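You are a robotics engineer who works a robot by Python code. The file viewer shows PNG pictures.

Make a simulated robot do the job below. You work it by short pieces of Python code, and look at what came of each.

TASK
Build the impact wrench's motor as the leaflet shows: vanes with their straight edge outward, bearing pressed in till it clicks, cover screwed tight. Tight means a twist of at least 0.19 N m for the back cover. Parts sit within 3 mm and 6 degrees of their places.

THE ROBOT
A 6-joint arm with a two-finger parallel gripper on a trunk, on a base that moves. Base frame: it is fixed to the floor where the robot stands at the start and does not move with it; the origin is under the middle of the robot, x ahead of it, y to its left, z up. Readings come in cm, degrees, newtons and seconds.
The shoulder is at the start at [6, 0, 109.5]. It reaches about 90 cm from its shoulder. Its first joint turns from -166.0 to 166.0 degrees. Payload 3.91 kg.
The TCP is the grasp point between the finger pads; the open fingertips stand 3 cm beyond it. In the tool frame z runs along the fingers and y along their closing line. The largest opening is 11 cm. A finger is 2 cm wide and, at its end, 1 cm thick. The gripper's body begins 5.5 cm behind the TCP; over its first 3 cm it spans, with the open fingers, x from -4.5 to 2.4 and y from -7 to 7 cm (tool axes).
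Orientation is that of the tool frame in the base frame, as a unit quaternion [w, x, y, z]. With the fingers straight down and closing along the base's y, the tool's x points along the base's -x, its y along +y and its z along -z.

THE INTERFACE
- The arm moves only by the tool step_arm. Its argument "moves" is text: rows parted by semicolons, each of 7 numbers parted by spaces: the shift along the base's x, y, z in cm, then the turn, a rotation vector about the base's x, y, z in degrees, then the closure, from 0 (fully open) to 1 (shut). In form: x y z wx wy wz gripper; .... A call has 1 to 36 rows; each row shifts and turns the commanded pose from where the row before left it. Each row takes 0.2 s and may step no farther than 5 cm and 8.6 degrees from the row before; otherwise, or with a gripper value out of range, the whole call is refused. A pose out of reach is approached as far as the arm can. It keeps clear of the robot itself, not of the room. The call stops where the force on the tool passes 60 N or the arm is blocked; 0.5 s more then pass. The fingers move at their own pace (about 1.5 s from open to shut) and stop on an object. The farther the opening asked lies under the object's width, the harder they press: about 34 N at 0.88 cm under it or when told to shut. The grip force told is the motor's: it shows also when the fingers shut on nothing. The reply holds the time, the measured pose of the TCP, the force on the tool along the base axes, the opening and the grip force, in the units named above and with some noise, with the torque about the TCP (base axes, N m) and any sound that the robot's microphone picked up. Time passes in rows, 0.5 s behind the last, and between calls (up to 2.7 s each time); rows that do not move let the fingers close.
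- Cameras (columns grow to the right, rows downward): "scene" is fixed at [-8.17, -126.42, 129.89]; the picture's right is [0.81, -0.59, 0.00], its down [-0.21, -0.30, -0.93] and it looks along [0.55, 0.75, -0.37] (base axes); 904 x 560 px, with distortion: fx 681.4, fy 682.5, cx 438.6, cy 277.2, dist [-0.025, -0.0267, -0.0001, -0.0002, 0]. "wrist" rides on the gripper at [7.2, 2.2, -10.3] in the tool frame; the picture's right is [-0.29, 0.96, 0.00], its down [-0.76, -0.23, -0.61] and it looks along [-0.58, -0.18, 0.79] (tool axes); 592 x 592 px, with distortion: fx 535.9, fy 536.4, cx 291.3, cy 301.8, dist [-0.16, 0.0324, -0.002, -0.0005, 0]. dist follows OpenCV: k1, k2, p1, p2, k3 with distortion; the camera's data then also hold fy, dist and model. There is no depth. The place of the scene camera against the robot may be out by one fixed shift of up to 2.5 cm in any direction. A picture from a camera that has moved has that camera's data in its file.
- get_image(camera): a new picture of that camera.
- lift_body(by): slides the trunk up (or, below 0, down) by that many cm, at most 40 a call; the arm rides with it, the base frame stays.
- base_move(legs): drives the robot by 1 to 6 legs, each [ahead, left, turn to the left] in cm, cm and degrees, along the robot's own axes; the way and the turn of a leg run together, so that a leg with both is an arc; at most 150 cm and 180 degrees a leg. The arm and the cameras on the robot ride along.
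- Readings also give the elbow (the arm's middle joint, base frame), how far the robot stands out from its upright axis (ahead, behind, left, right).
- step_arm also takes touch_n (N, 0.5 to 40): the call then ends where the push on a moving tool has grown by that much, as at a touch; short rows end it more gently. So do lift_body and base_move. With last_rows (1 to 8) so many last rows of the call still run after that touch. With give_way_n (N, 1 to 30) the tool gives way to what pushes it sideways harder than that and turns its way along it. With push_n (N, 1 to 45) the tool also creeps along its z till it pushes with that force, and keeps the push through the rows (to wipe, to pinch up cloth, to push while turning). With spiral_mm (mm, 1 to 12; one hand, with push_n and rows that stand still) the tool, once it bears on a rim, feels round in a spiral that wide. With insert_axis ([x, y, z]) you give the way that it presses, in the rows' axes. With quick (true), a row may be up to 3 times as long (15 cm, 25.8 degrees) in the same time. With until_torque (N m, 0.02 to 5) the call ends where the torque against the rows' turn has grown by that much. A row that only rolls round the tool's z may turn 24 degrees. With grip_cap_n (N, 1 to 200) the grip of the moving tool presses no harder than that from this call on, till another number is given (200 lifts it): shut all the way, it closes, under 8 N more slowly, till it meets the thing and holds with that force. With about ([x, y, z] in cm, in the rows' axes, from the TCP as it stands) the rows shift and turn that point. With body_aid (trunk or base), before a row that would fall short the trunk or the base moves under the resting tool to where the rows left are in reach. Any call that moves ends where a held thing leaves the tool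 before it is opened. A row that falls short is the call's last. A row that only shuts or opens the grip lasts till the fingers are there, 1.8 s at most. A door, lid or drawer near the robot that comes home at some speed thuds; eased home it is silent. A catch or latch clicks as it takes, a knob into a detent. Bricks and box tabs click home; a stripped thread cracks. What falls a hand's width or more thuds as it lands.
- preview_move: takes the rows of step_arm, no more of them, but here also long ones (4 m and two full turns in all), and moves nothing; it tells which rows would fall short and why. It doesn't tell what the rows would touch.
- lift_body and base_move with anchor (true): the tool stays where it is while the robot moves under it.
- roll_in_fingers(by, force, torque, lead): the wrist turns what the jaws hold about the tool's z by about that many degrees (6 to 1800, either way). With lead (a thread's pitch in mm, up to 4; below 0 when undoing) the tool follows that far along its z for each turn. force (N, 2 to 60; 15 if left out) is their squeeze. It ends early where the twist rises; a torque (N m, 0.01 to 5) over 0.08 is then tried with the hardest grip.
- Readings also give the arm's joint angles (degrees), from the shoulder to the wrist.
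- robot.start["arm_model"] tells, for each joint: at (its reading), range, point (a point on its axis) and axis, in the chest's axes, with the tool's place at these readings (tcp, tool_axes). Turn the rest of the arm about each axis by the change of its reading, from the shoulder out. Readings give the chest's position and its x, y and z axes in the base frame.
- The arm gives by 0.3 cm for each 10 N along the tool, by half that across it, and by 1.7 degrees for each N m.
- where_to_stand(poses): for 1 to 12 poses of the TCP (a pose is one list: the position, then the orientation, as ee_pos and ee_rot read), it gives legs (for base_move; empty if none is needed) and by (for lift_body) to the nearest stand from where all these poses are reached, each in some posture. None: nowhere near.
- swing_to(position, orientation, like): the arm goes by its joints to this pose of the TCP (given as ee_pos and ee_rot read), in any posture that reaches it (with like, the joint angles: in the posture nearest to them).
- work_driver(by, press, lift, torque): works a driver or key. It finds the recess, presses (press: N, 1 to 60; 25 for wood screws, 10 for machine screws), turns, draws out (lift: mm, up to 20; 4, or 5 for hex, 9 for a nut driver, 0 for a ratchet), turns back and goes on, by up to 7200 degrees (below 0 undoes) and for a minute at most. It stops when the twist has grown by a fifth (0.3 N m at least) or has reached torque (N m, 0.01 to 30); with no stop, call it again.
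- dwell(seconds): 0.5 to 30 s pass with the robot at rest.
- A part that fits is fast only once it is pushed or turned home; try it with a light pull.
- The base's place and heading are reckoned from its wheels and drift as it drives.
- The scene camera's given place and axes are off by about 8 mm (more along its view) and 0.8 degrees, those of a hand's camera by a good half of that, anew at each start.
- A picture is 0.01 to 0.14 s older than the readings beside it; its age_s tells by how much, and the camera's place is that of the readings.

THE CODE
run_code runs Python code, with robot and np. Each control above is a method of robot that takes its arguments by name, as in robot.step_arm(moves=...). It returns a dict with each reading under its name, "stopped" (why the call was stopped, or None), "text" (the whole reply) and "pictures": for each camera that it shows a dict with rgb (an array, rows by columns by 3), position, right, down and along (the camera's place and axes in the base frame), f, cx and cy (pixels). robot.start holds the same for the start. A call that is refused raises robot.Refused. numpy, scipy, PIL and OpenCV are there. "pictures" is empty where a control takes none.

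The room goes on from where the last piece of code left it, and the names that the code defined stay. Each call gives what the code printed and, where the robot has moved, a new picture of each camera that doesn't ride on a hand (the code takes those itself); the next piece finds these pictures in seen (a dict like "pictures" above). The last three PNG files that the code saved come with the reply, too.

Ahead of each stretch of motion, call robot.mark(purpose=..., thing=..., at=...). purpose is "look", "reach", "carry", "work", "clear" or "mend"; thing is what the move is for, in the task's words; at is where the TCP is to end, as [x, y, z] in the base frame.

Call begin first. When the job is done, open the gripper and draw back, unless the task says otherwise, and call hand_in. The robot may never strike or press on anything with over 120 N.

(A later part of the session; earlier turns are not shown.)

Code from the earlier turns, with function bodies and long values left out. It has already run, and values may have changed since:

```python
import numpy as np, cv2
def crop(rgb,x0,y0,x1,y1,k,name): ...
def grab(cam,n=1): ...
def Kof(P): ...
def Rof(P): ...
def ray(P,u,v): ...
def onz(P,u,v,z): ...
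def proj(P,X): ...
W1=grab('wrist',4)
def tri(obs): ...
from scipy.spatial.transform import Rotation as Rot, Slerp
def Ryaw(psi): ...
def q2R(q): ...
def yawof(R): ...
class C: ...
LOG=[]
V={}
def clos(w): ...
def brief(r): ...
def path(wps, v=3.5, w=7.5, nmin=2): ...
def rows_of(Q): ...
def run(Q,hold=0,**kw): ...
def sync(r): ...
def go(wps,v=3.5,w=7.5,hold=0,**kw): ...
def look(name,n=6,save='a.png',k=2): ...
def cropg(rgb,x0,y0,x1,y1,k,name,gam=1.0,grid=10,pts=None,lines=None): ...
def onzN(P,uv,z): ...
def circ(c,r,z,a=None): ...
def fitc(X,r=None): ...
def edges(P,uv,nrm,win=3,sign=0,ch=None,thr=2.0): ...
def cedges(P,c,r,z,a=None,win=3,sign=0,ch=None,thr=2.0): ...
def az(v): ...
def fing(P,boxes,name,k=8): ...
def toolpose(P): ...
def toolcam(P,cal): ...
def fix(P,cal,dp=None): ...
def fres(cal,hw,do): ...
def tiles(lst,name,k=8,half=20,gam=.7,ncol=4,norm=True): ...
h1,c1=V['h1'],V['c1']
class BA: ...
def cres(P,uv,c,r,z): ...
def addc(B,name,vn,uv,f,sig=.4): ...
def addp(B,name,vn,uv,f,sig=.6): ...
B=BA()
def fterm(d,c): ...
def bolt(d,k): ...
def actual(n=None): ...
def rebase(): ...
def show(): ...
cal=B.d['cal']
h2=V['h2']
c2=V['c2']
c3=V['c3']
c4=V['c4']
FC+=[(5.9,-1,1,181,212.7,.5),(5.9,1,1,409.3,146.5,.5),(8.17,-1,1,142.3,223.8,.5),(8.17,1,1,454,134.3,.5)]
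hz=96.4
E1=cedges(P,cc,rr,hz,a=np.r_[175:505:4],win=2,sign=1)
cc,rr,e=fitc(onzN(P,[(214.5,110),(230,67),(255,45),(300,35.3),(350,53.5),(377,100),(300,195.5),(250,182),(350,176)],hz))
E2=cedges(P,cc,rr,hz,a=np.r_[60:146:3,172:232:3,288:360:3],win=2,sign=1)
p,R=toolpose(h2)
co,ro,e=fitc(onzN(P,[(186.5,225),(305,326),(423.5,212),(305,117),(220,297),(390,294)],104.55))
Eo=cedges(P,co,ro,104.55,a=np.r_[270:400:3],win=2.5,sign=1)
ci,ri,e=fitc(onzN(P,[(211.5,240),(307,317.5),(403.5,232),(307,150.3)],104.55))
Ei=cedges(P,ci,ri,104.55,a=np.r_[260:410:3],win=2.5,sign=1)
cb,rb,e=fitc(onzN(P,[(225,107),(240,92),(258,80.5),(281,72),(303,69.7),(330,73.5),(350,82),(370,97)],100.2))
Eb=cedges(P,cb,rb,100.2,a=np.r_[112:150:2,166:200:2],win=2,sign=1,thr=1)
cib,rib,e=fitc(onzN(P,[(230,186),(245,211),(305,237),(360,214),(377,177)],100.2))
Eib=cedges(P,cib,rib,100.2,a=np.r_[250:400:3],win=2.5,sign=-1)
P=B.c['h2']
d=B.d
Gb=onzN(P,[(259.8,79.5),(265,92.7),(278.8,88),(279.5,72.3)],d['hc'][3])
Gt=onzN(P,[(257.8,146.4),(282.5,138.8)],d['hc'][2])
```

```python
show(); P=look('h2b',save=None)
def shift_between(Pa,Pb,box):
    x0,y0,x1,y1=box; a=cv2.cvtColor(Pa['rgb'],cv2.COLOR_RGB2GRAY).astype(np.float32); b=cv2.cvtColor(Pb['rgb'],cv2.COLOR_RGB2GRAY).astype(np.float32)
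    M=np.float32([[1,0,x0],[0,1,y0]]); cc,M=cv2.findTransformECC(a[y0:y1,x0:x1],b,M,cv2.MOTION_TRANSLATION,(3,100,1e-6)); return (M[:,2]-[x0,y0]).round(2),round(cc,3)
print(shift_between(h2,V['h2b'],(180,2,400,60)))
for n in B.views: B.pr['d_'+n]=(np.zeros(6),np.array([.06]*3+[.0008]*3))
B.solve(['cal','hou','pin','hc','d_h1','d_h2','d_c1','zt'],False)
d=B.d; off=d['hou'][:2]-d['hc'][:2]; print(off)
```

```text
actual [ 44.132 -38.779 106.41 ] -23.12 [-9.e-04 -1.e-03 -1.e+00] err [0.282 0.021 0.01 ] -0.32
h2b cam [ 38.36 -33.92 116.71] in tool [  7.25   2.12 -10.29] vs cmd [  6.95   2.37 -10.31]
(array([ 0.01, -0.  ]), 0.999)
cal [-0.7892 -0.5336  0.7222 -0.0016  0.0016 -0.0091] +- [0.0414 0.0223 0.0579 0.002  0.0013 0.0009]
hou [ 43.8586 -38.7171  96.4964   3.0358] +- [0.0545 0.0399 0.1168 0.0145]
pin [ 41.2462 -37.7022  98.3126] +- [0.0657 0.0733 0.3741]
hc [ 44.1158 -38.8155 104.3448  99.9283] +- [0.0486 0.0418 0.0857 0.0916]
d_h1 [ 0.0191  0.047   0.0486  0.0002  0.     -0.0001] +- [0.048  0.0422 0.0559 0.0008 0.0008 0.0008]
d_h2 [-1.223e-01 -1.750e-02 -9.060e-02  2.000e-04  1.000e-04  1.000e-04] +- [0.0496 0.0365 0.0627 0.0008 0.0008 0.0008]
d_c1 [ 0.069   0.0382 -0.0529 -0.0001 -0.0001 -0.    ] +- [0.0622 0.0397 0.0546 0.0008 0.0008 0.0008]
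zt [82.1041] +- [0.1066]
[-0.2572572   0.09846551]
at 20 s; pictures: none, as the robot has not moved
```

```python
robot.mark(purpose='carry',thing='cylinder',at=[43.86,-38.7,105.2])
def rel(dx,dy,dz,dpsi=0,g=None,v=1.0,hold=0,**kw):
    return go([(C.p[0]+dx,C.p[1]+dy,C.p[2]+dz,C.psi+dpsi,C.g if g is None else g)],v=v,hold=hold,**kw)
rel(-.2,.09,-1.15,.1)
show(); P=look('h3')
```

```text
t 20.7 pos [43.77, -38.72, 105.2] cmd [ 43.65 -38.71 105.25] yaw -23.07/-22.70 z [-0.0043 -0.0012 -1.    ] F [-0.2, -1.2, -2.6] T [0.0, -0.01, 0.0] open 5.9 gf 33.6 stop None
    joint angles: [18.5, 11.0, 0.0, 110.1, -0.1, 59.0, 4.7] | joints allow a turn about the tool's z of: [160.0, -170.0] | trunk travel left (down, up): [-53.5, 5.5]
actual [ 43.637 -38.779 105.332] -23.15 [-2.e-03 -7.e-04 -1.e+00] err [-0.013 -0.069  0.082] -0.45
h3 cam [ 37.88 -33.92 115.64] in tool [  7.34   2.08 -10.42] vs cmd [  7.17   2.19 -10.39]
at 21 s; pictures: scene, a.png
```

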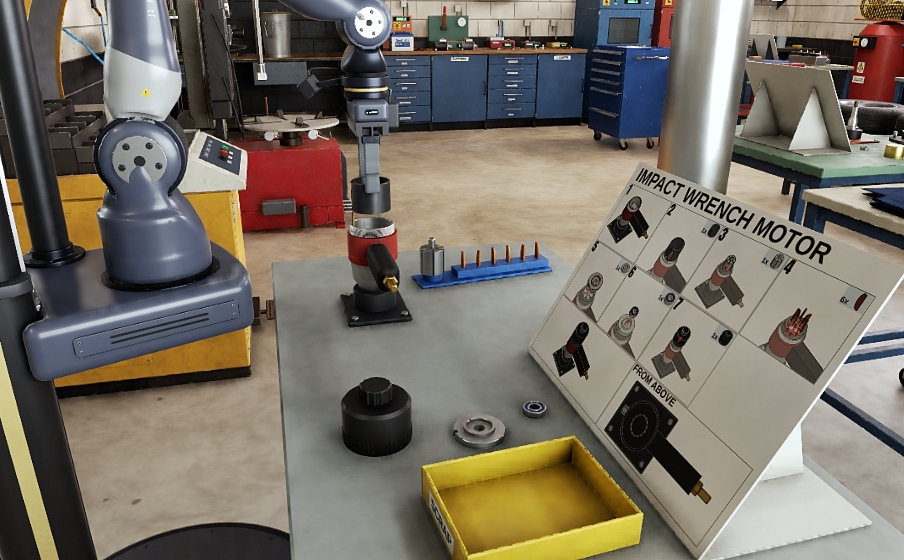

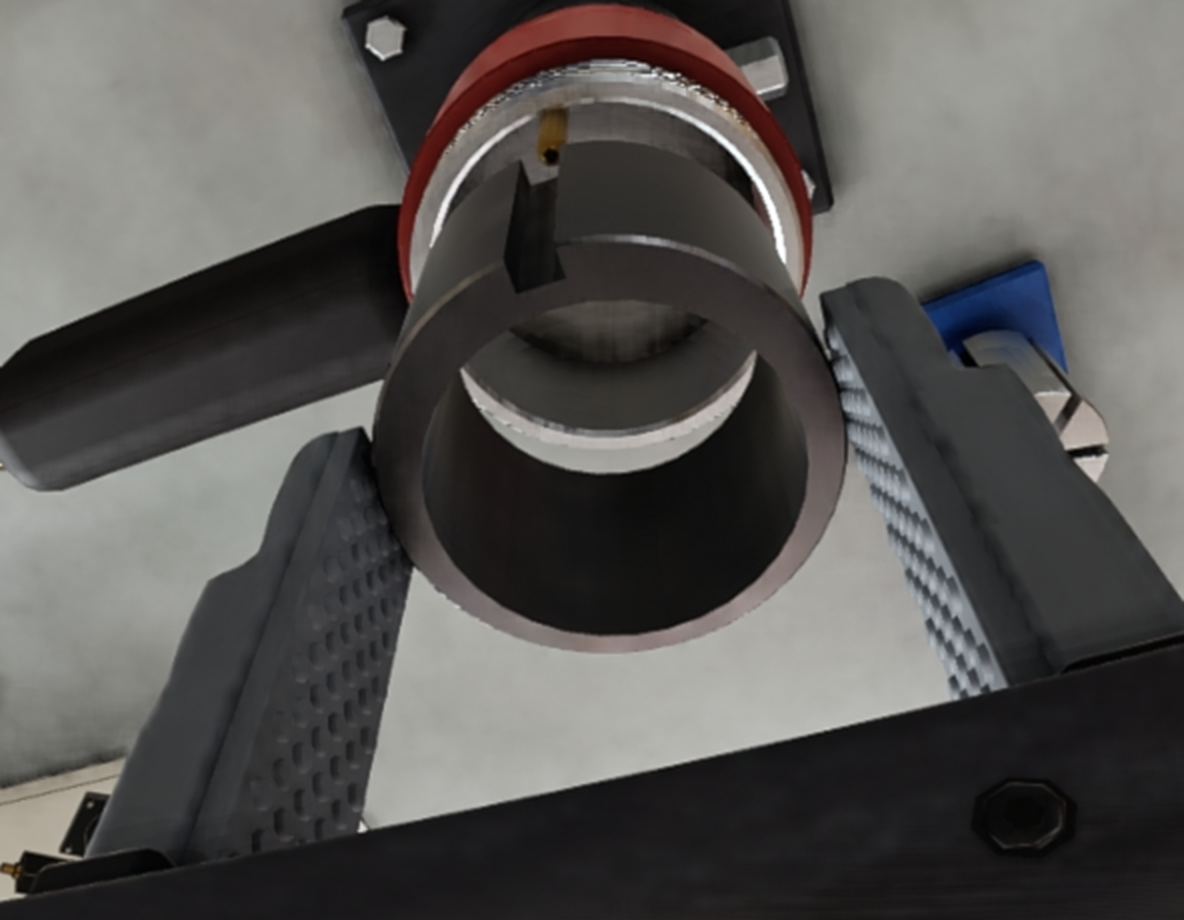

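```python
h3=V['h3']; d=B.d; P=fix(h3,d['cal']); hz=d['hou'][2]
cc,rr,e=fitc(onzN(P,[(218,122),(235,79),(262,58),(305,51),(350,67),(380,105),(300,215),(250,203),(355,196)],hz)); print(cc,rr,e)
E3=cedges(P,cc,rr,hz,a=np.r_[78:146:3,172:222:3,288:360:3],win=2.5,sign=1); print(fitc(onzN(P,E3,hz)))
addc(B,'rim','h3',E3,lambda d:(d['hou'][:2],d['hou'][3],d['hou'][2]),.3); B.pr['d_h3']=(np.zeros(6),np.array([.06]*3+[.0008]*3))
addp(B,'pin','h3',(275.3,77.3),lambda d:d['pin'],.5); addp(B,'bB','h3',(192.3,18.8),lambda d:bolt(d,2),.7)
B.solve(['cal','hou','pin','hc','d_h1','d_h2','d_h3','zt'])
def tpose(n):
    p,R=toolpose(V[n]); dp=B.d['d_'+n]; return p+dp[:3],Rot.from_rotvec(dp[3:]).as_matrix()@R
def carry(X,a,b):
    pa,Ra=tpose(a);pb,Rb=tpose(b); return pb+(np.array(X)-pa)@Ra@Rb.T
d=B.d; hb=carry([*d['hc'][:2],d['hc'][3]],'h2','h3'); print('cyl bottom',hb,'off',d['hou'][:2]-hb[:2]); print(tpose('h2')[0],tpose('h3')[0])
cropg(h3['rgb'],190,0,410,240,5,'a.png',.8,pts=np.r_[E3,[(275.3,77.3),(192.3,18.8)]])
```

```text
[ 43.77159699 -38.88042692] 3.05599911186125 0.009705730521378353
(array([ 43.81278963, -38.80405907]), np.float64(3.059145650921956), np.float64(0.023160677709278765))
rms: fingers 0.4, rkL@w1 0.5, rkL@h1 0.8, rkL@c1 0.5, rkR@w1 1.7, rkR@h1 0.1, rot@w1 0.1, rot@h1 0.1, pc@w1 0.0, pc@h1 0.0, cylo@c1 0.3, cyli@c1 0.3, cylo@h1 0.4, cyli@h1 0.1, cylb@h1 0.4, cylb@c1 0.5, cylib@c1 0.5, bA@h1 0.6, bB@h1 0.7, bC@c1 0.3, bB@h2 0.2, bC@c2 0.3, bC@c4 0.1, pin@h1 0.4, pin@h2 1.0, rkR@h2 0.7, rim@h1 0.1, rim@h2 0.2, ho@h2 0.2, hb@h2 0.5, hi@h2 0.2, hib@h2 0.2, len 0.3, rim@h3 2.3, pin@h3 1.7, bB@h3 1.1, pr_cal 0.8, pr_fg 1.1, pr_d_w1 0.5, pr_d_h1 0.7, pr_d_c1 0.5, pr_d_h2 1.0, pr_d_c2 0.4, pr_d_c4 0.1, pr_d_h3 0.6
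cal [-0.8059 -0.5407  0.7225 -0.0027  0.0014 -0.0089] +- [0.0402 0.0215 0.0574 0.0018 0.0013 0.0009]
hou [ 43.8249 -38.7232  96.556    3.0338] +- [0.0464 0.0363 0.1021 0.0138]
pin [ 41.1801 -37.6334  98.7753] +- [0.0565 0.0635 0.2977]
hc [ 44.0989 -38.8297 104.379   99.9527] +- [0.0418 0.0381 0.0768 0.0845]
d_h1 [-0.0028  0.0319  0.0919  0.0002  0.0001 -0.    ] +- [0.0405 0.0376 0.0557 0.0008 0.0008 0.0008]
d_h2 [-1.439e-01 -2.780e-02 -4.260e-02  2.000e-04  2.000e-04 -1.000e-04] +- [0.0406 0.0323 0.0484 0.0008 0.0008 0.0008]
d_h3 [ 0.0378  0.0395 -0.0648  0.0001 -0.0001  0.0002] +- [0.0408 0.0329 0.0534 0.0008 0.0008 0.0008]
zt [82.076] +- [0.1027]
cyl bottom [ 43.78038331 -38.76209962  98.85237957] off [0.04452061 0.03892066]
[ 43.98767165 -38.80677529 106.36726365] [ 43.67479776 -38.739981   105.2670628 ]
at 21 s; pictures: a.png
```

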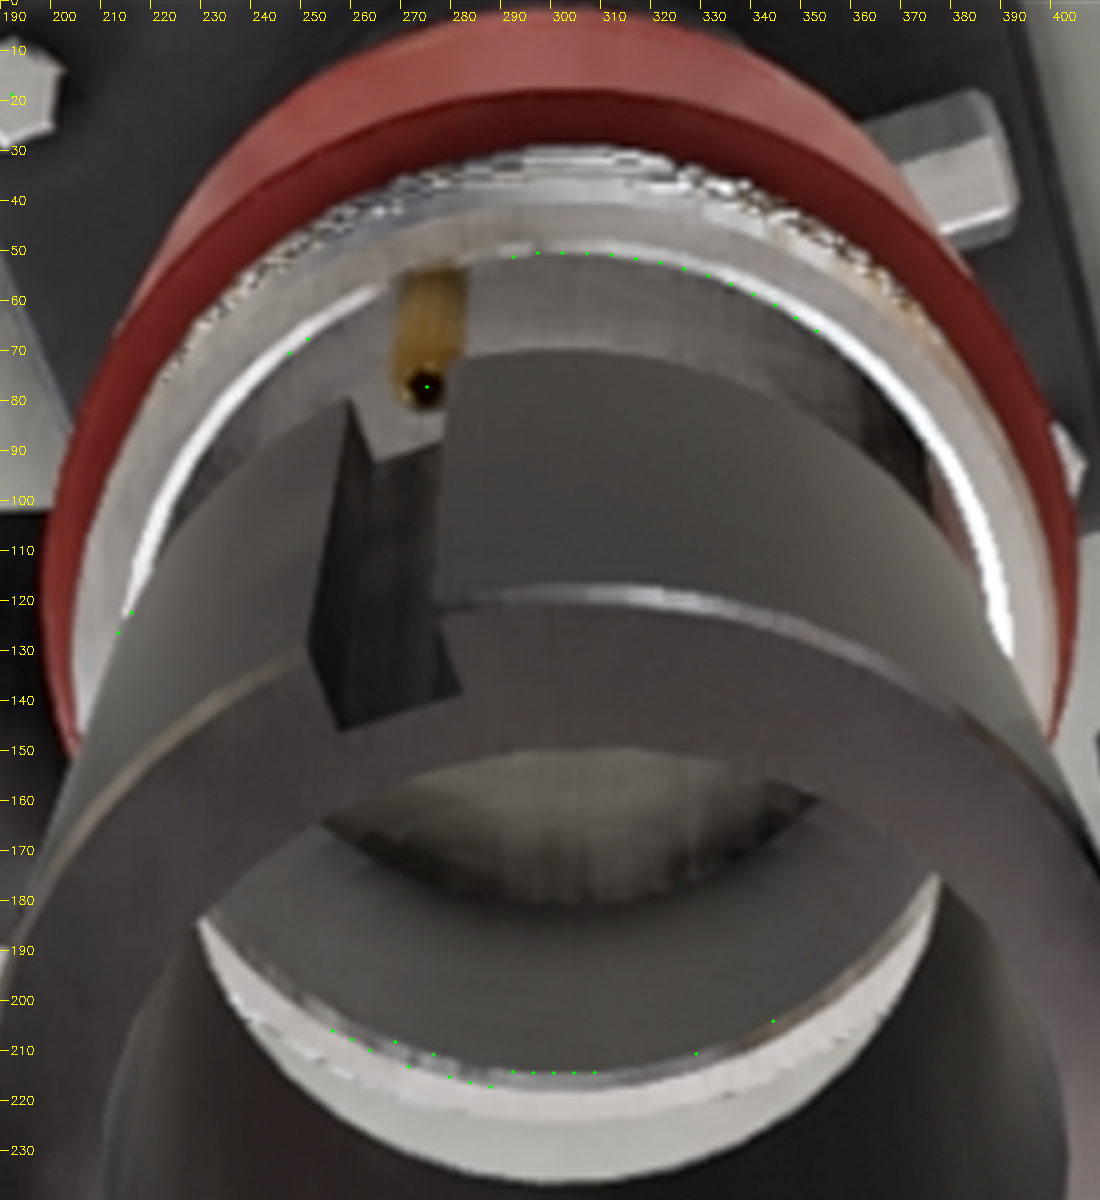

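```python
P=fix(h3,d['cal']); hz=d['hou'][2]
cc,rr,e=fitc(onzN(P,[(219.5,110),(235,81),(252,67.5),(305,50.6),(350,65),(378,98),(386.5,122),(300,214.3),(268,208),(345,204)],hz)); print(cc,rr,e)
E3=cedges(P,cc,rr,hz,a=np.r_[66:146:3,172:226:3,288:360:3],win=1.8,sign=1); print(fitc(onzN(P,E3,hz)))
addc(B,'rim','h3',E3,lambda d:(d['hou'][:2],d['hou'][3],d['hou'][2]),.3)
B.solve(['cal','hou','pin','hc','d_h1','d_h2','d_h3','zt'])
d=B.d; hb=carry([*d['hc'][:2],d['hc'][3]],'h2','h3'); print('cyl bottom',hb,'off',d['hou'][:2]-hb[:2]); print(tpose('h2')[0],tpose('h3')[0])
P=B.c['h3']; Gb=onzN(P,[(259.8,79.5),(265,92.7),(278.8,88),(279.5,72.3)],hb[2]); print(Gb.round(3),Gb.mean(0),'groove az',az(Gb.mean(0)[:2]-hb[:2]),'pin az',az(d['pin'][:2]-d['hou'][:2]))
cropg(h3['rgb'],190,0,410,240,5,'a.png',.8,pts=np.r_[E3,[(275.3,77.3),(192.3,18.8)]])
```

```text
[ 43.77761335 -38.77926716] 3.0192380285820732 0.009058242876645028
(array([ 43.81498733, -38.74435934]), np.float64(3.024035201990586), np.float64(0.0033686435690123417))
rms: fingers 0.4, rkL@w1 0.5, rkL@h1 0.8, rkL@c1 0.5, rkR@w1 1.7, rkR@h1 0.1, rot@w1 0.1, rot@h1 0.1, pc@w1 0.0, pc@h1 0.0, cylo@c1 0.3, cyli@c1 0.3, cylo@h1 0.4, cyli@h1 0.1, cylb@h1 0.4, cylb@c1 0.5, cylib@c1 0.5, bA@h1 0.4, bB@h1 0.6, bC@c1 0.3, bB@h2 0.3, bC@c2 0.3, bC@c4 0.1, pin@h1 0.2, pin@h2 0.6, rkR@h2 0.6, rim@h1 0.1, rim@h2 0.2, ho@h2 0.2, hb@h2 0.5, hi@h2 0.2, hib@h2 0.2, len 0.3, pin@h3 0.5, bB@h3 0.4, rim@h3 0.3, pr_cal 0.8, pr_fg 1.1, pr_d_w1 0.5, pr_d_h1 0.4, pr_d_c1 0.6, pr_d_h2 1.1, pr_d_c2 0.4, pr_d_c4 0.1, pr_d_h3 0.3
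cal [-0.7939 -0.5344  0.7231 -0.0018  0.0016 -0.009 ] +- [0.0399 0.0213 0.0576 0.0018 0.0012 0.0009]
hou [ 43.8471 -38.7236  96.5141   3.0329] +- [0.0457 0.0362 0.0993 0.0135]
pin [ 41.2078 -37.6564  98.6345] +- [0.0549 0.0583 0.2771]
hc [ 44.1143 -38.8264 104.3421  99.9228] +- [0.041  0.0381 0.0772 0.085 ]
d_h1 [ 0.0114  0.0361  0.05    0.0002  0.     -0.    ] +- [0.039  0.0374 0.0489 0.0008 0.0008 0.0008]
d_h2 [-0.1246 -0.0278 -0.0899  0.0002  0.0002  0.    ] +- [0.0388 0.0322 0.0482 0.0008 0.0008 0.0008]
d_h3 [ 0.0147  0.0332  0.001  -0.0001 -0.0001  0.0001] +- [0.0384 0.0322 0.0446 0.0008 0.0008 0.0008]
zt [82.0937] +- [0.102]
cyl bottom [ 43.75357108 -38.76621011  98.93573366] off [0.0935393  0.04259606]
[ 44.0069522  -38.80678945 106.31991156] [ 43.65171424 -38.74624587 105.33289431]
[[ 40.92  -37.983  98.936]
 [ 41.308 -38.128  98.936]
 [ 41.468 -37.729  98.936]
 [ 41.137 -37.413  98.936]] [ 41.20808692 -37.81318308  98.93573366] groove az 159.47414398838603 pin az 157.98394248937845
at 21 s; pictures: a.png
```

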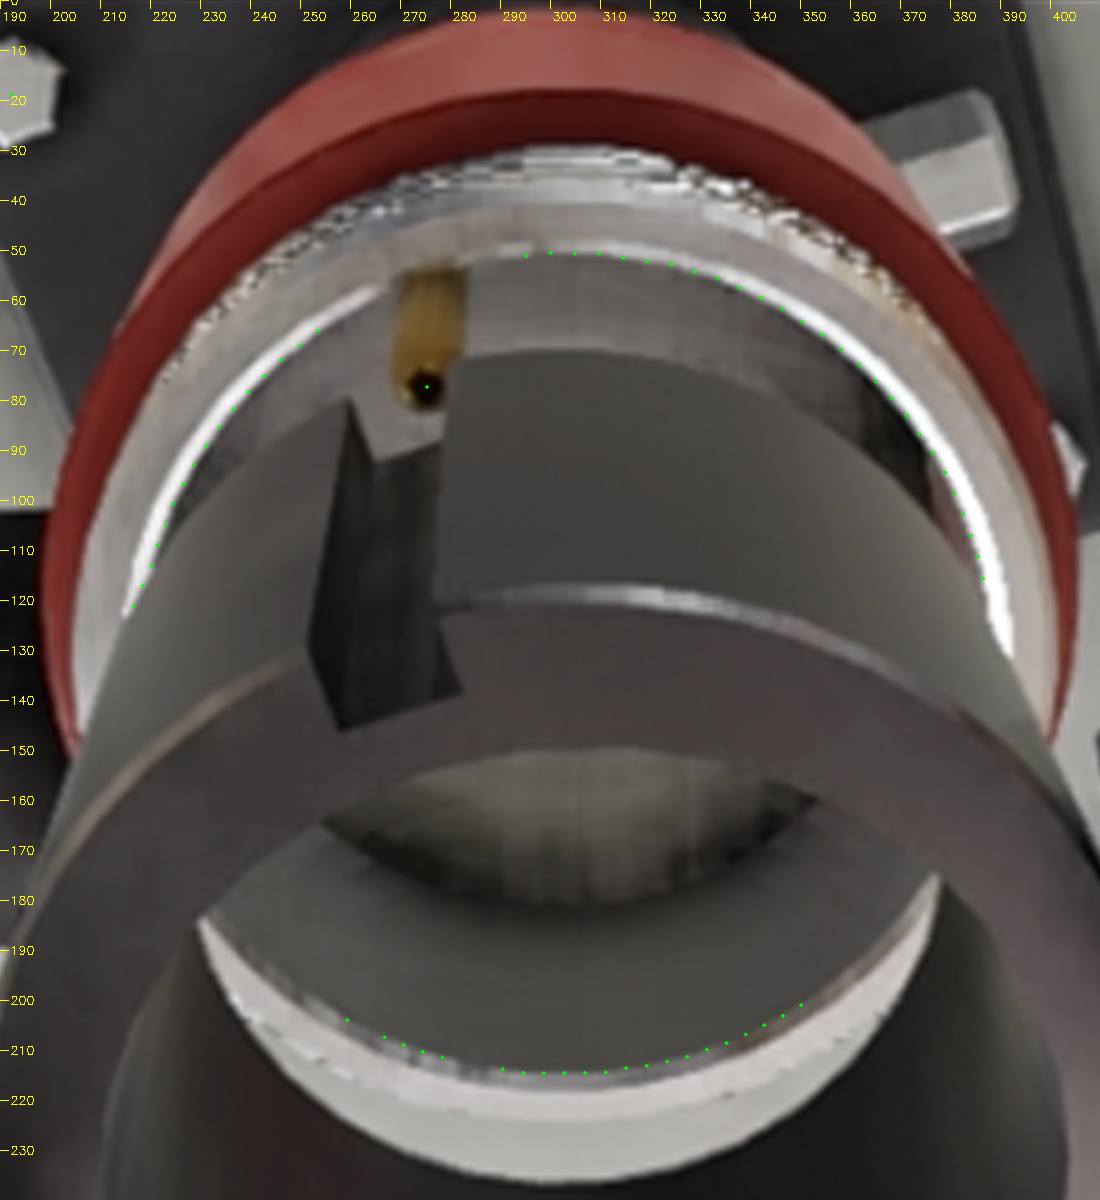

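```python
robot.mark(purpose='carry',thing='cylinder',at=[43.85,-38.72,100.1])
x,y,z=C.p; ps=C.psi
Q=np.array([[x,y,z,ps,1],[x+.08,y+.05,z-.05,ps-.9,1]]+[[x+.08,y+.05,z-.05-k*.3,ps-.9,1] for k in range(0,20)])
r=run(Q,touch_n=5); show(); P=look('h4')
```

```text
t 23.3 pos [43.82, -38.47, 103.28] cmd [ 43.73 -38.66  99.5 ] yaw -23.65/-23.60 z [-0.0024 -0.0015 -1.    ] F [-0.1, 0.3, -3.6] T [-0.02, 0.02, 0.04] open 5.9 gf 34.5 stop stopped in row 11: the force on the tool changed by as much as was asked; the commanded pose now lies on the row's line, as far along as the tool got
    joint angles: [18.4, 13.5, 0.0, 111.9, -0.2, 54.7, 5.4] | joints allow a turn about the tool's z of: [160.0, -170.0] | trunk travel left (down, up): [-53.5, 5.5] | stopped in row 11: the force on the tool changed by as much as was asked; the commanded pose now lies on the row's line, as far along as the tool got
actual [ 43.784 -38.563 103.099] -23.56 [-8.0e-04 -2.9e-03 -1.0e+00] err [-0.036 -0.093 -0.181] 0.1
h4 cam [ 38.05 -33.64 113.39] in tool [  7.24   2.09 -10.1 ] vs cmd [  7.22   2.11 -10.11]
at 23 s; pictures: scene, a.png
```

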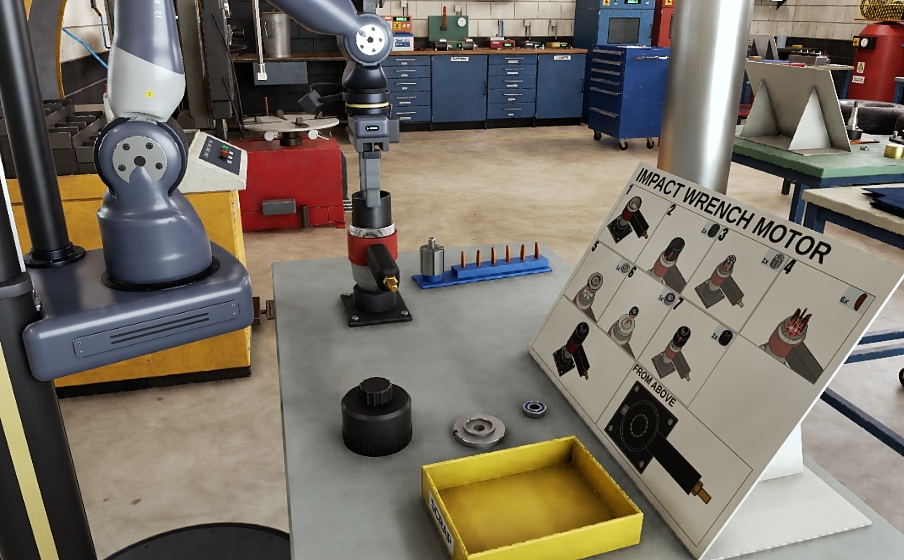

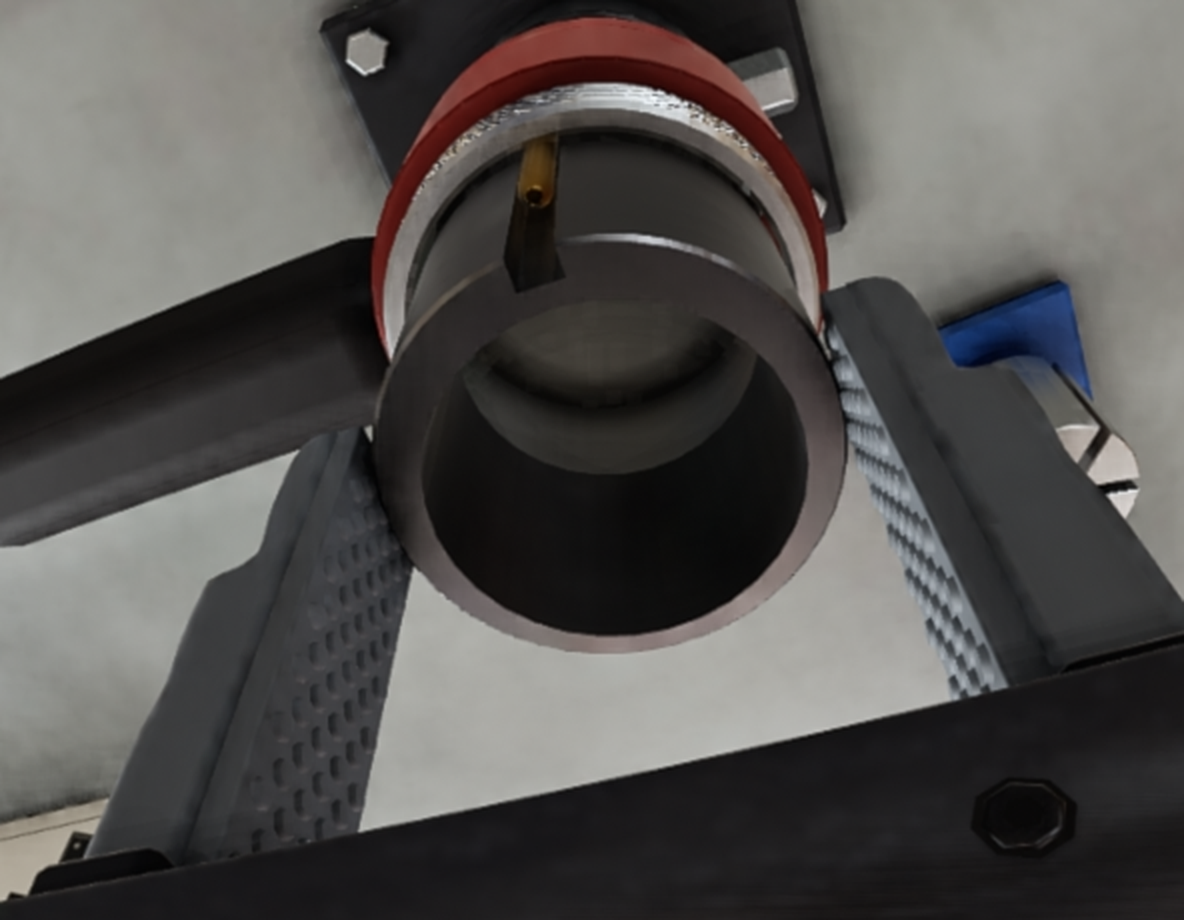

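```python
h4=V['h4']; d=B.d
cropg(h4['rgb'],180,20,425,200,5,'a.png',.6)
def track(Pa,Pb,X,half=10,ca=None,cb=None,search=8):
    # find in Pb the patch of Pa around world point X (patch taken as horizontal); returns pixel in Pb
    X=np.array(X,float); ub=proj(cb,X)[0]; n=half+search
    gx,gy=np.meshgrid(np.arange(-half,half+1),np.arange(-half,half+1)); uv=np.c_[gx.ravel(),gy.ravel()]+ub
    ua=proj(ca,onzN(cb,uv,X[2])).astype(np.float32)
    ga=cv2.cvtColor(Pa['rgb'],cv2.COLOR_RGB2GRAY).astype(np.float32); gb=cv2.cvtColor(Pb['rgb'],cv2.COLOR_RGB2GRAY).astype(np.float32)
    T=cv2.remap(ga,ua[:,0].reshape(gx.shape),ua[:,1].reshape(gx.shape),cv2.INTER_CUBIC)
    I=cv2.getRectSubPix(gb,(2*n+1,2*n+1),tuple(ub)); m=cv2.matchTemplate(I,T,cv2.TM_CCOEFF_NORMED); j,i=np.unravel_index(m.argmax(),m.shape)
    def sub(a,b,c): return .5*(a-c)/(a-2*b+c)
    dx=sub(*m[j,i-1:i+2]) if 0<i<2*search else 0; dy=sub(*m[j-1:j+2,i]) if 0<j<2*search else 0
    return ub+[i+dx-search,j+dy-search],m.max()
P=fix(h4,d['cal']); print(track(h3,h4,bolt(d,2),12,B.c['h3'],P),proj(P,bolt(d,2)),proj(P,d['pin']))
```

```text
(array([182.76201202,  26.39763101]), np.float32(0.9828203)) [[181.08519854  26.30633726]] [[263.81423919  99.21407255]]
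at 23 s; pictures: a.png
```

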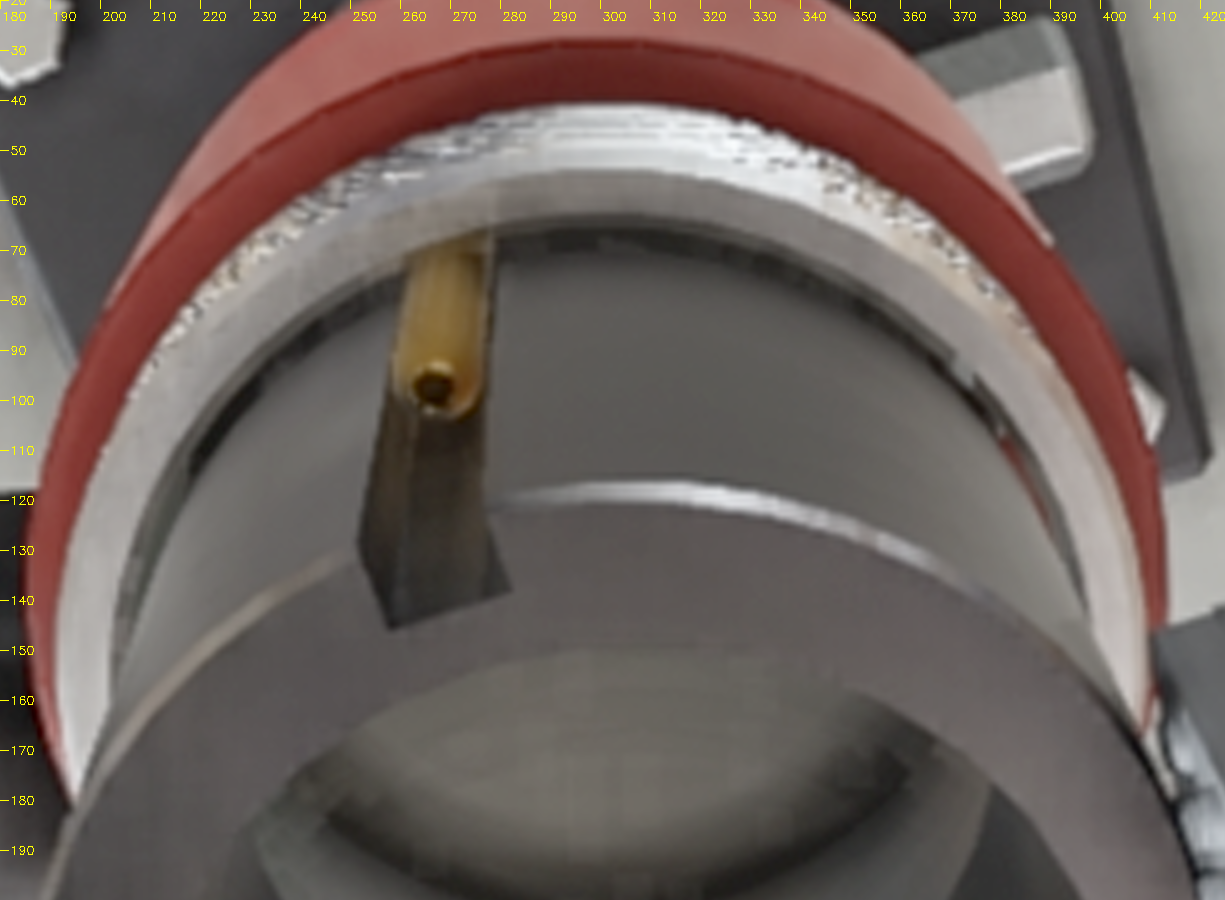

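```python
addp(B,'pin','h4',(266.6,96.8),lambda d:d['pin'],.6); addp(B,'bB','h4',(182.8,26.4),lambda d:bolt(d,2),.5); B.pr['d_h4']=(np.zeros(6),np.array([.06]*3+[.0008]*3))
addc(B,'rim','h4',[(300,65.3),(320,66.7),(345,75.5),(285,66.3),(245,82.5),(232,95),(218,111.5),(379,105),(363,88.5)],lambda d:(d['hou'][:2],d['hou'][3],d['hou'][2]),.6)
B.solve(['hou','pin','d_h4'])
d=B.d; hb=carry([*d['hc'][:2],d['hc'][3]],'h2','h4'); print('cyl bottom',hb,'off',d['hou'][:2]-hb[:2]); print(tpose('h4')[0])
```

```text
rms: fingers 0.4, rkL@w1 0.5, rkL@h1 0.8, rkL@c1 0.5, rkR@w1 1.6, rkR@h1 0.1, rot@w1 0.1, rot@h1 0.1, pc@w1 0.0, pc@h1 0.0, cylo@c1 0.3, cyli@c1 0.3, cylo@h1 0.4, cyli@h1 0.1, cylb@h1 0.4, cylb@c1 0.5, cylib@c1 0.5, bA@h1 0.4, bB@h1 0.5, bC@c1 0.2, bB@h2 0.3, bC@c2 0.3, bC@c4 0.1, pin@h1 0.1, pin@h2 0.4, rkR@h2 0.6, rim@h1 0.1, rim@h2 0.2, ho@h2 0.2, hb@h2 0.5, hi@h2 0.2, hib@h2 0.2, len 0.3, pin@h3 0.9, bB@h3 0.7, rim@h3 0.3, pin@h4 0.5, bB@h4 0.5, rim@h4 0.9, pr_cal 0.8, pr_fg 1.1, pr_d_w1 0.5, pr_d_h1 0.5, pr_d_c1 0.7, pr_d_h2 1.1, pr_d_c2 0.3, pr_d_c4 0.1, pr_d_h3 0.4, pr_d_h4 0.5
hou [ 43.8659 -38.7182  96.4601   3.0391] +- [0.0427 0.0352 0.0946 0.0129]
pin [ 41.2374 -37.6756  98.4292] +- [0.0485 0.0509 0.2181]
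d_h4 [-0.0253 -0.0644  0.0356  0.0001  0.0002 -0.0001] +- [0.0345 0.0325 0.0596 0.0008 0.0008 0.0008]
cyl bottom [ 43.86410611 -38.65946865  96.74634709] off [ 0.00177258 -0.05877186]
[ 43.75906411 -38.62739426 103.13506154]
at 23 s; pictures: none, as the robot has not moved
```

```python
C.p=np.array([43.73,-38.66,103.15]); C.psi=-23.6
x,y,z=C.p; ps=C.psi
Q=np.array([[x,y,z,ps,1],[x-.03,y-.08,z,ps,1]]+[[x-.03,y-.08,z-k*.3,ps,1] for k in range(0,13)])
r=run(Q,touch_n=8); show(); P=look('h5')
```

```text
t 24.7 pos [43.77, -38.5, 103.07] cmd [ 43.7  -38.74  99.55] yaw -23.65/-23.60 z [-0.0035  0.0028 -1.    ] F [-0.1, 2.3, -3.6] T [0.18, 0.02, -0.01] open 5.9 gf 33.6 stop stopped in row 5: the force on the tool changed by as much as was asked; the commanded pose now lies on the row's line, as far along as the tool got
    joint angles: [18.7, 13.8, 0.0, 111.8, 0.2, 54.7, 4.9] | joints allow a turn about the tool's z of: [160.0, -170.0] | trunk travel left (down, up): [-53.5, 5.5] | stopped in row 5: the force on the tool changed by as much as was asked; the commanded pose now lies on the row's line, as far along as the tool got
actual [ 43.652 -38.627 103.059] -23.58 [-0.0048  0.0027 -1.    ] err [-0.118 -0.127 -0.011] 0.08
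h5 cam [ 37.96 -33.76 113.4 ] in tool [  7.27   2.02 -10.3 ] vs cmd [  7.22   2.01 -10.33]
at 25 s; pictures: scene, a.png
```

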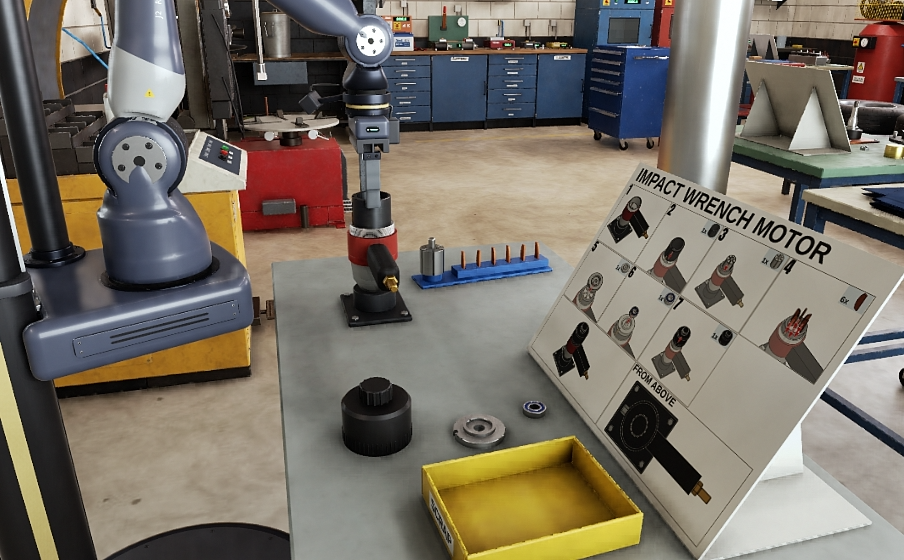

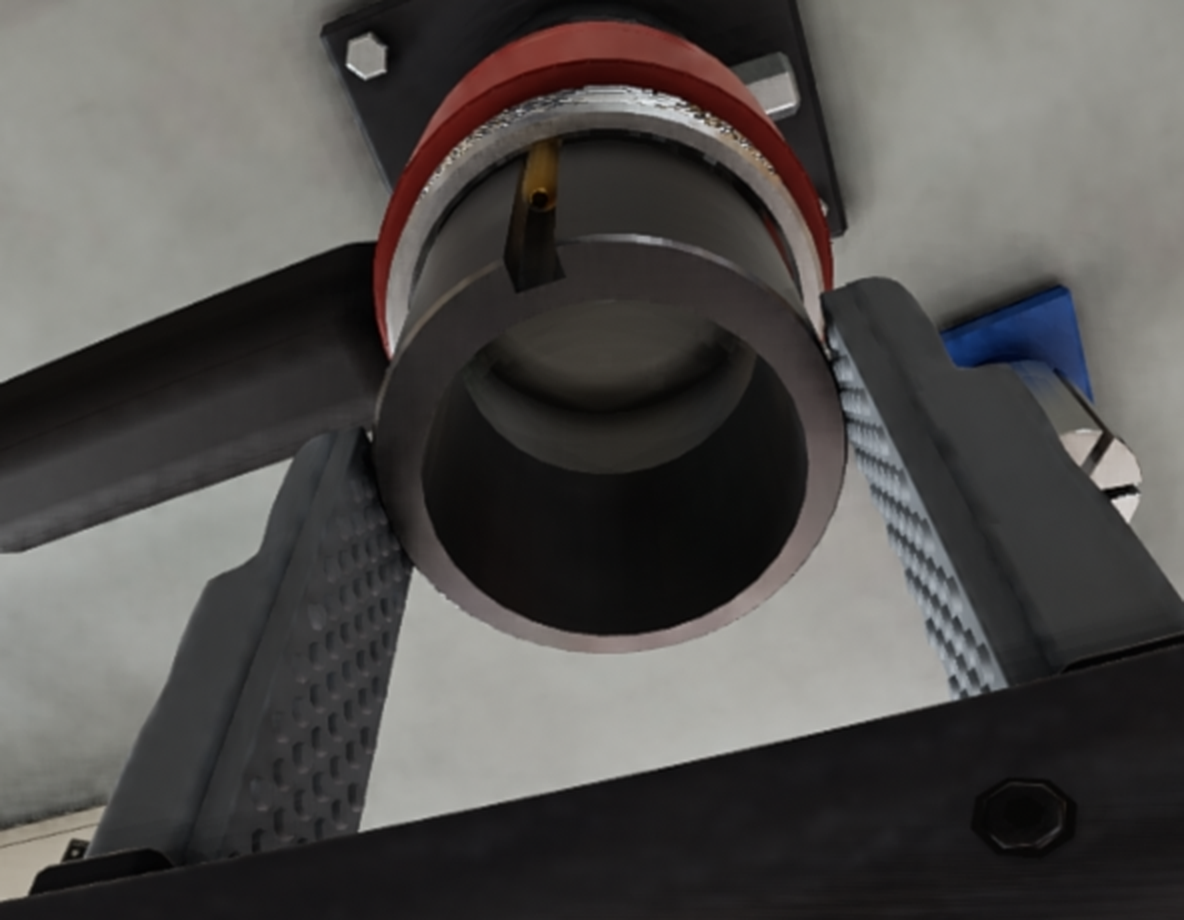

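```python
robot.mark(purpose='work',thing='cylinder',at=[43.85,-38.72,100.1])
def still(n=2,g=None): return '; '.join(['0 0 0 0 0 0 %.4f'%(C.g if g is None else g)]*n)
r=robot.step_arm(moves='0.01 0.04 0 0 0 0 1; 0 0 0 0 0 0 1') if False else None
r=robot.step_arm(moves=still(3),push_n=10,spiral_mm=2)
sync(r); brief(r); show(); P=look('h6')
```

```text
t 35.4 pos [43.78, -38.48, 99.91] cmd [ 43.78 -38.48  99.91] yaw -22.73/-22.73 z [ 0.0094 -0.0141 -0.9999] F [-1.6, -5.8, -1.6] T [-0.16, 0.0, -0.07] open 5.9 gf 34.0 stop stopped in row 3: it sank and bears again, or is held from two sides; the commanded pose is now the measured one
    mean force: [-1.09, 2.18, 1.91] | joint angles: [17.8, 17.0, 0.0, 114.7, -1.0, 47.5, 5.7] | joints allow a turn about the tool's z of: [160.0, -170.0] | the tool went since the first touch: [-0.03, 0.17, 0.01] | trunk travel left (down, up): [-53.5, 5.5] | stopped in row 3: it sank and bears again, or is held from two sides; the commanded pose is now the measured one
actual [ 43.635 -38.53  100.017] -22.74 [ 0.0072 -0.0154 -0.9999] err [-0.145 -0.05   0.107] -0.02
h6 cam [ 37.75 -33.56 110.2 ] in tool [  7.32   2.11 -10.41] vs cmd [  7.46   2.21 -10.29]
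at 35 s; pictures: scene, a.png
```

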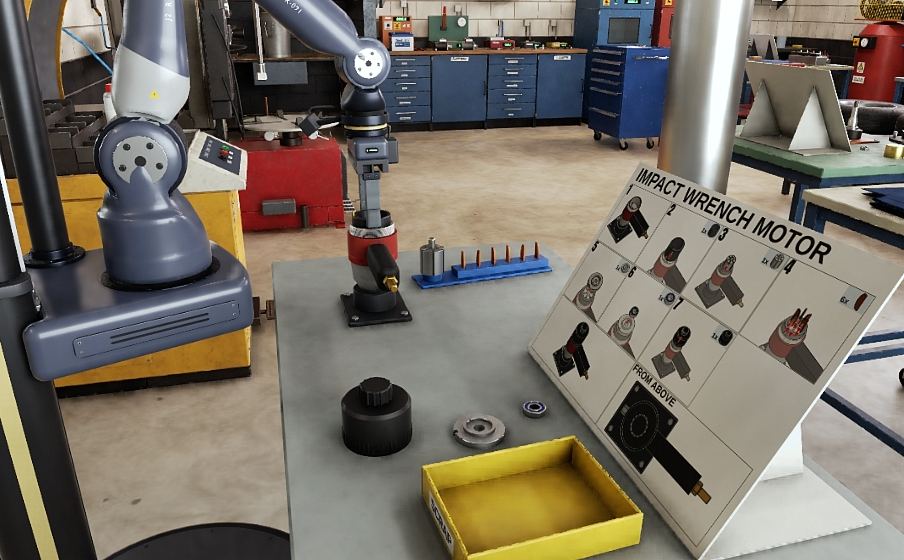

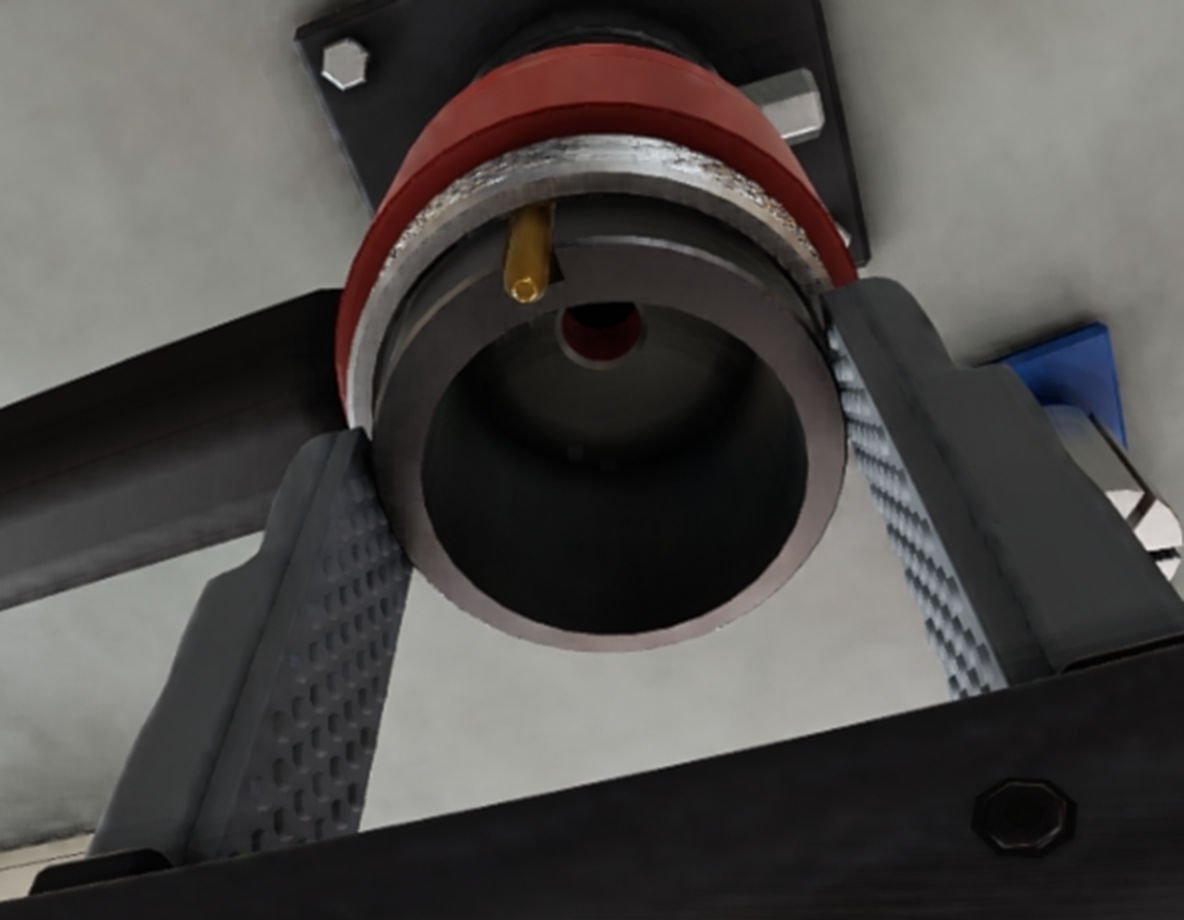

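```python
C.tilt=np.zeros(3)
def tiltof(R): 
    z=-R[:,2]; a=np.cross([0,0,1.],z); return np.degrees(a)   # rotation vector that takes upright to the present lean
def sync(r,lean=True):
    C.p=np.array(r['ee_pos'],float); R=q2R(r['ee_rot']); y=yawof(R); C.psi=C.psi+((y-C.psi+180)%360-180); C.last=r
    C.tilt=tiltof(R) if lean else np.zeros(3)
def run(Q,hold=0,level=None,**kw):
    # level=(i0,i1): rows over which a leftover lean is taken out
    Qr=np.round(Q,3); n=len(Q)-1; k=np.ones(n+1)
    if level is not None: k=1-np.clip((np.arange(n+1)-level[0])/(min(level[1],n)-level[0]),0,1)
    Rs=[Rot.from_rotvec(C.tilt*k[i],degrees=True)*Rot.from_euler('z',Qr[i,3],degrees=True) for i in range(n+1)]
    rows=[]
    for i in range(n):
        w=(Rs[i+1]*Rs[i].inv()).as_rotvec(degrees=True); w[np.abs(w)<5e-4]=0
        rows.append('%.3f %.3f %.3f %.3f %.3f %.3f %.4f'%(*(Qr[i+1,:3]-Qr[i,:3]),*w,np.clip(Q[i+1,4],0,1)))
    rows+=['0 0 0 0 0 0 %.4f'%Q[-1,4]]*hold
    while rows:
        r=robot.step_arm(moves='; '.join(rows[:36]),**kw); rows=rows[36:]
        if r['stopped']: break
    C.p=Q[-1,:3].copy(); C.psi=Q[-1,3]; C.g=Q[-1,4]; C.last=r; C.tilt=C.tilt*k[-1]
    if r['stopped']:
        if 'measured one' in r['stopped']: sync(r)
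        elif "row's line" in r['stopped']:
            p=np.array(r['ee_pos'])-EEB; best=None
            for i in range(n):
                a,b=Q[i],Q[i+1]; dd=b[:3]-a[:3]; t=np.clip((p-a[:3])@dd/(dd@dd+1e-9),0,1); q=a+t*(b-a); e=np.linalg.norm(q[:3]-p)
                if best is None or e<best[0]: best=(e,q)
            C.p=best[1][:3].copy(); C.psi=best[1][3]
        else: sync(r)
    brief(r); LOG.append((C.p.copy(),C.psi,r)); return r
EEB=np.array([.1,.1,.03])
def grip(w,**kw): return run(np.array([[*C.p,C.psi,C.g],[*C.p,C.psi,1.0 if w is None else clos(w)]]),**kw)
def withgrip(w,wps,**kw):
    g0=C.g; C.g=clos(w); Q=path(wps,**kw); C.g=g0
    return np.r_[[[*C.p,C.psi,g0]],Q]
sync(C.last); C.p=C.p-[.12,.08,0]; print(C.tilt)
P=B.c['h1']; zb=88.4
print('slots',[round(az(onz(P,u,v,zb)[:2]-B.d['rot'][:2])%60,1) for u,v in [(471,182),(457,158.5),(427,166),(411,188),(427,210),(455,207)]])
robot.mark(purpose='clear',thing='cylinder',at=[43.7,-38.6,105])
x,y,z=C.p
r=run(withgrip(7.4,[(x,y,104,C.psi,clos(7.4))],v=2.5),level=(1,4))
robot.mark(purpose='reach',thing='rotor',at=[58.33,-34.37,97])
go([(50,-36.8,105,-28,clos(7)),(58.33,-34.37,97.5,-34,clos(6.5))])
show(); P=look('r1')
```

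```text
[-0.80982786 -0.5387385   0.        ]
slots [np.float64(59.4), np.float64(59.4), np.float64(2.9), np.float64(0.5), np.float64(3.7), np.float64(0.7)]
t 37.2 pos [43.56, -38.39, 104.19] cmd [ 43.66 -38.56 104.  ] yaw -22.73/-22.73 z [ 0.  0. -1.] F [0.6, -0.1, -0.7] T [-0.03, 0.01, 0.0] open 7.44 gf 0.1 stop None
    joint angles: [18.2, 11.9, 0.0, 111.6, 0.0, 56.6, 4.7] | joints allow a turn about the tool's z of: [160.0, -170.0] | trunk travel left (down, up): [-53.5, 5.5]
t 39.1 pos [58.45, -34.14, 97.42] cmd [ 58.33 -34.37  97.5 ] yaw -34.08/-34.00 z [ 0.0018  0.0057 -1.    ] F [-0.7, -0.1, 0.2] T [0.0, -0.03, -0.05] open 6.6 gf 0.1 stop None
    joint angles: [7.3, 36.7, 0.0, 90.0, 0.4, 53.3, 26.6] | joints allow a turn about the tool's z of: [140.0, -200.0] | trunk travel left (down, up): [-53.5, 5.5]
actual [ 58.275 -34.272  97.467] -34.06 [ 0.001   0.0065 -1.    ] err [-0.055  0.098 -0.033] -0.06
r1 cam [ 53.51 -28.48 107.8 ] in tool [  7.28   1.98 -10.36] vs cmd [  7.29   2.19 -10.3 ]
at 39 s; pictures: scene, a.png
```

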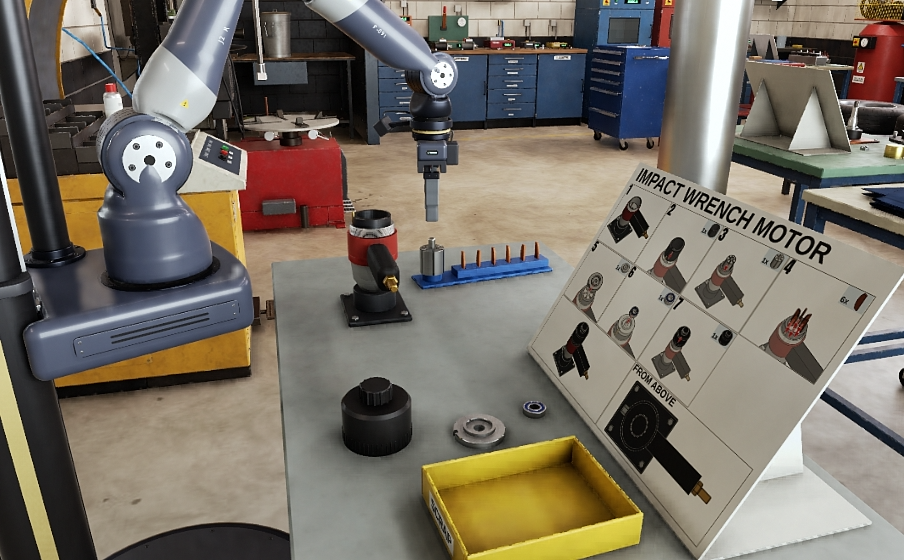

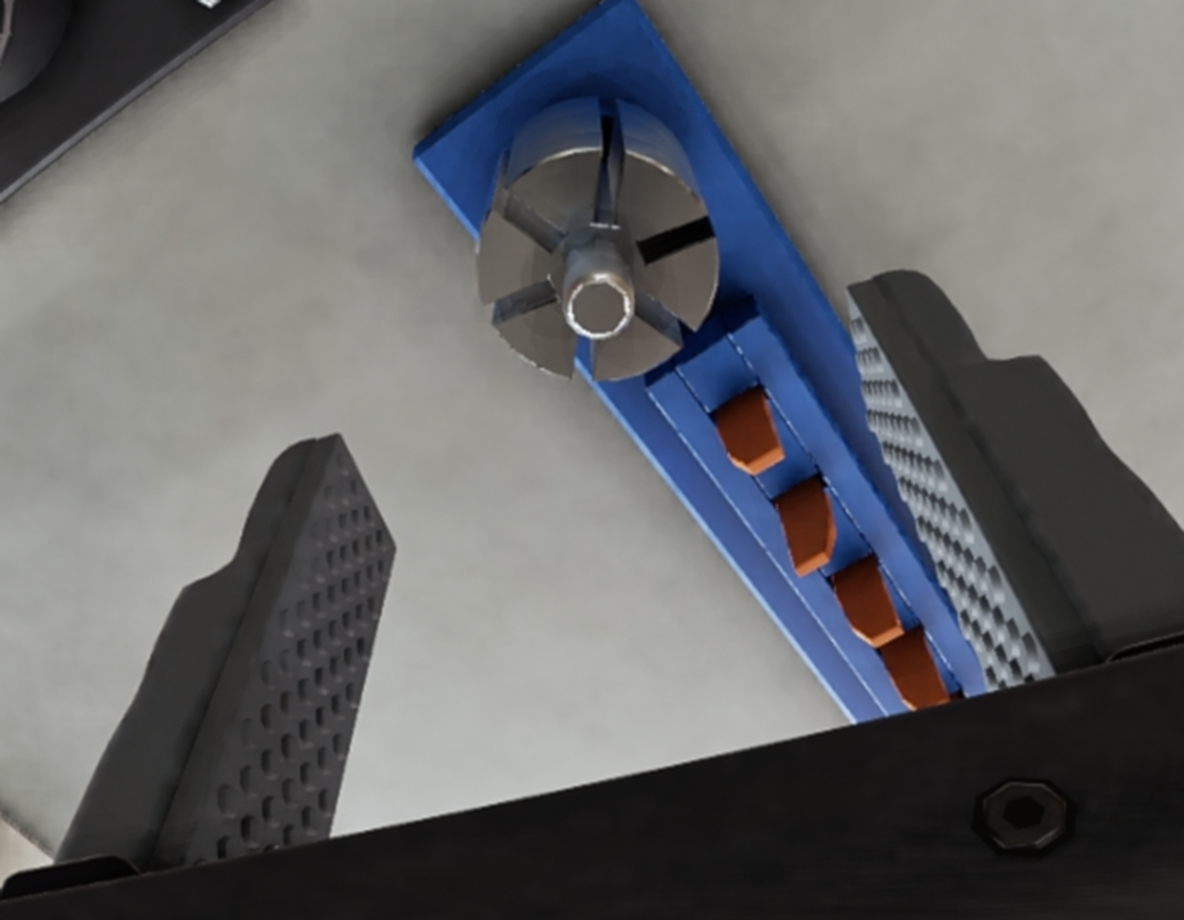

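```python
r1=V['r1']
cropg(r1['rgb'],225,35,375,205,7,'a.png',.7)
cropg(r1['rgb'],340,175,500,370,6,'b.png',.8)
tiles([(r1,206,78),(r1,424,143),(r1,168,216),(r1,198,274),(r1,323,192),(r1,376,147),(h1,439,186),(W1,37,246)],'c.png')
```

```text
at 39 s; pictures: a.png, b.png, c.png
```

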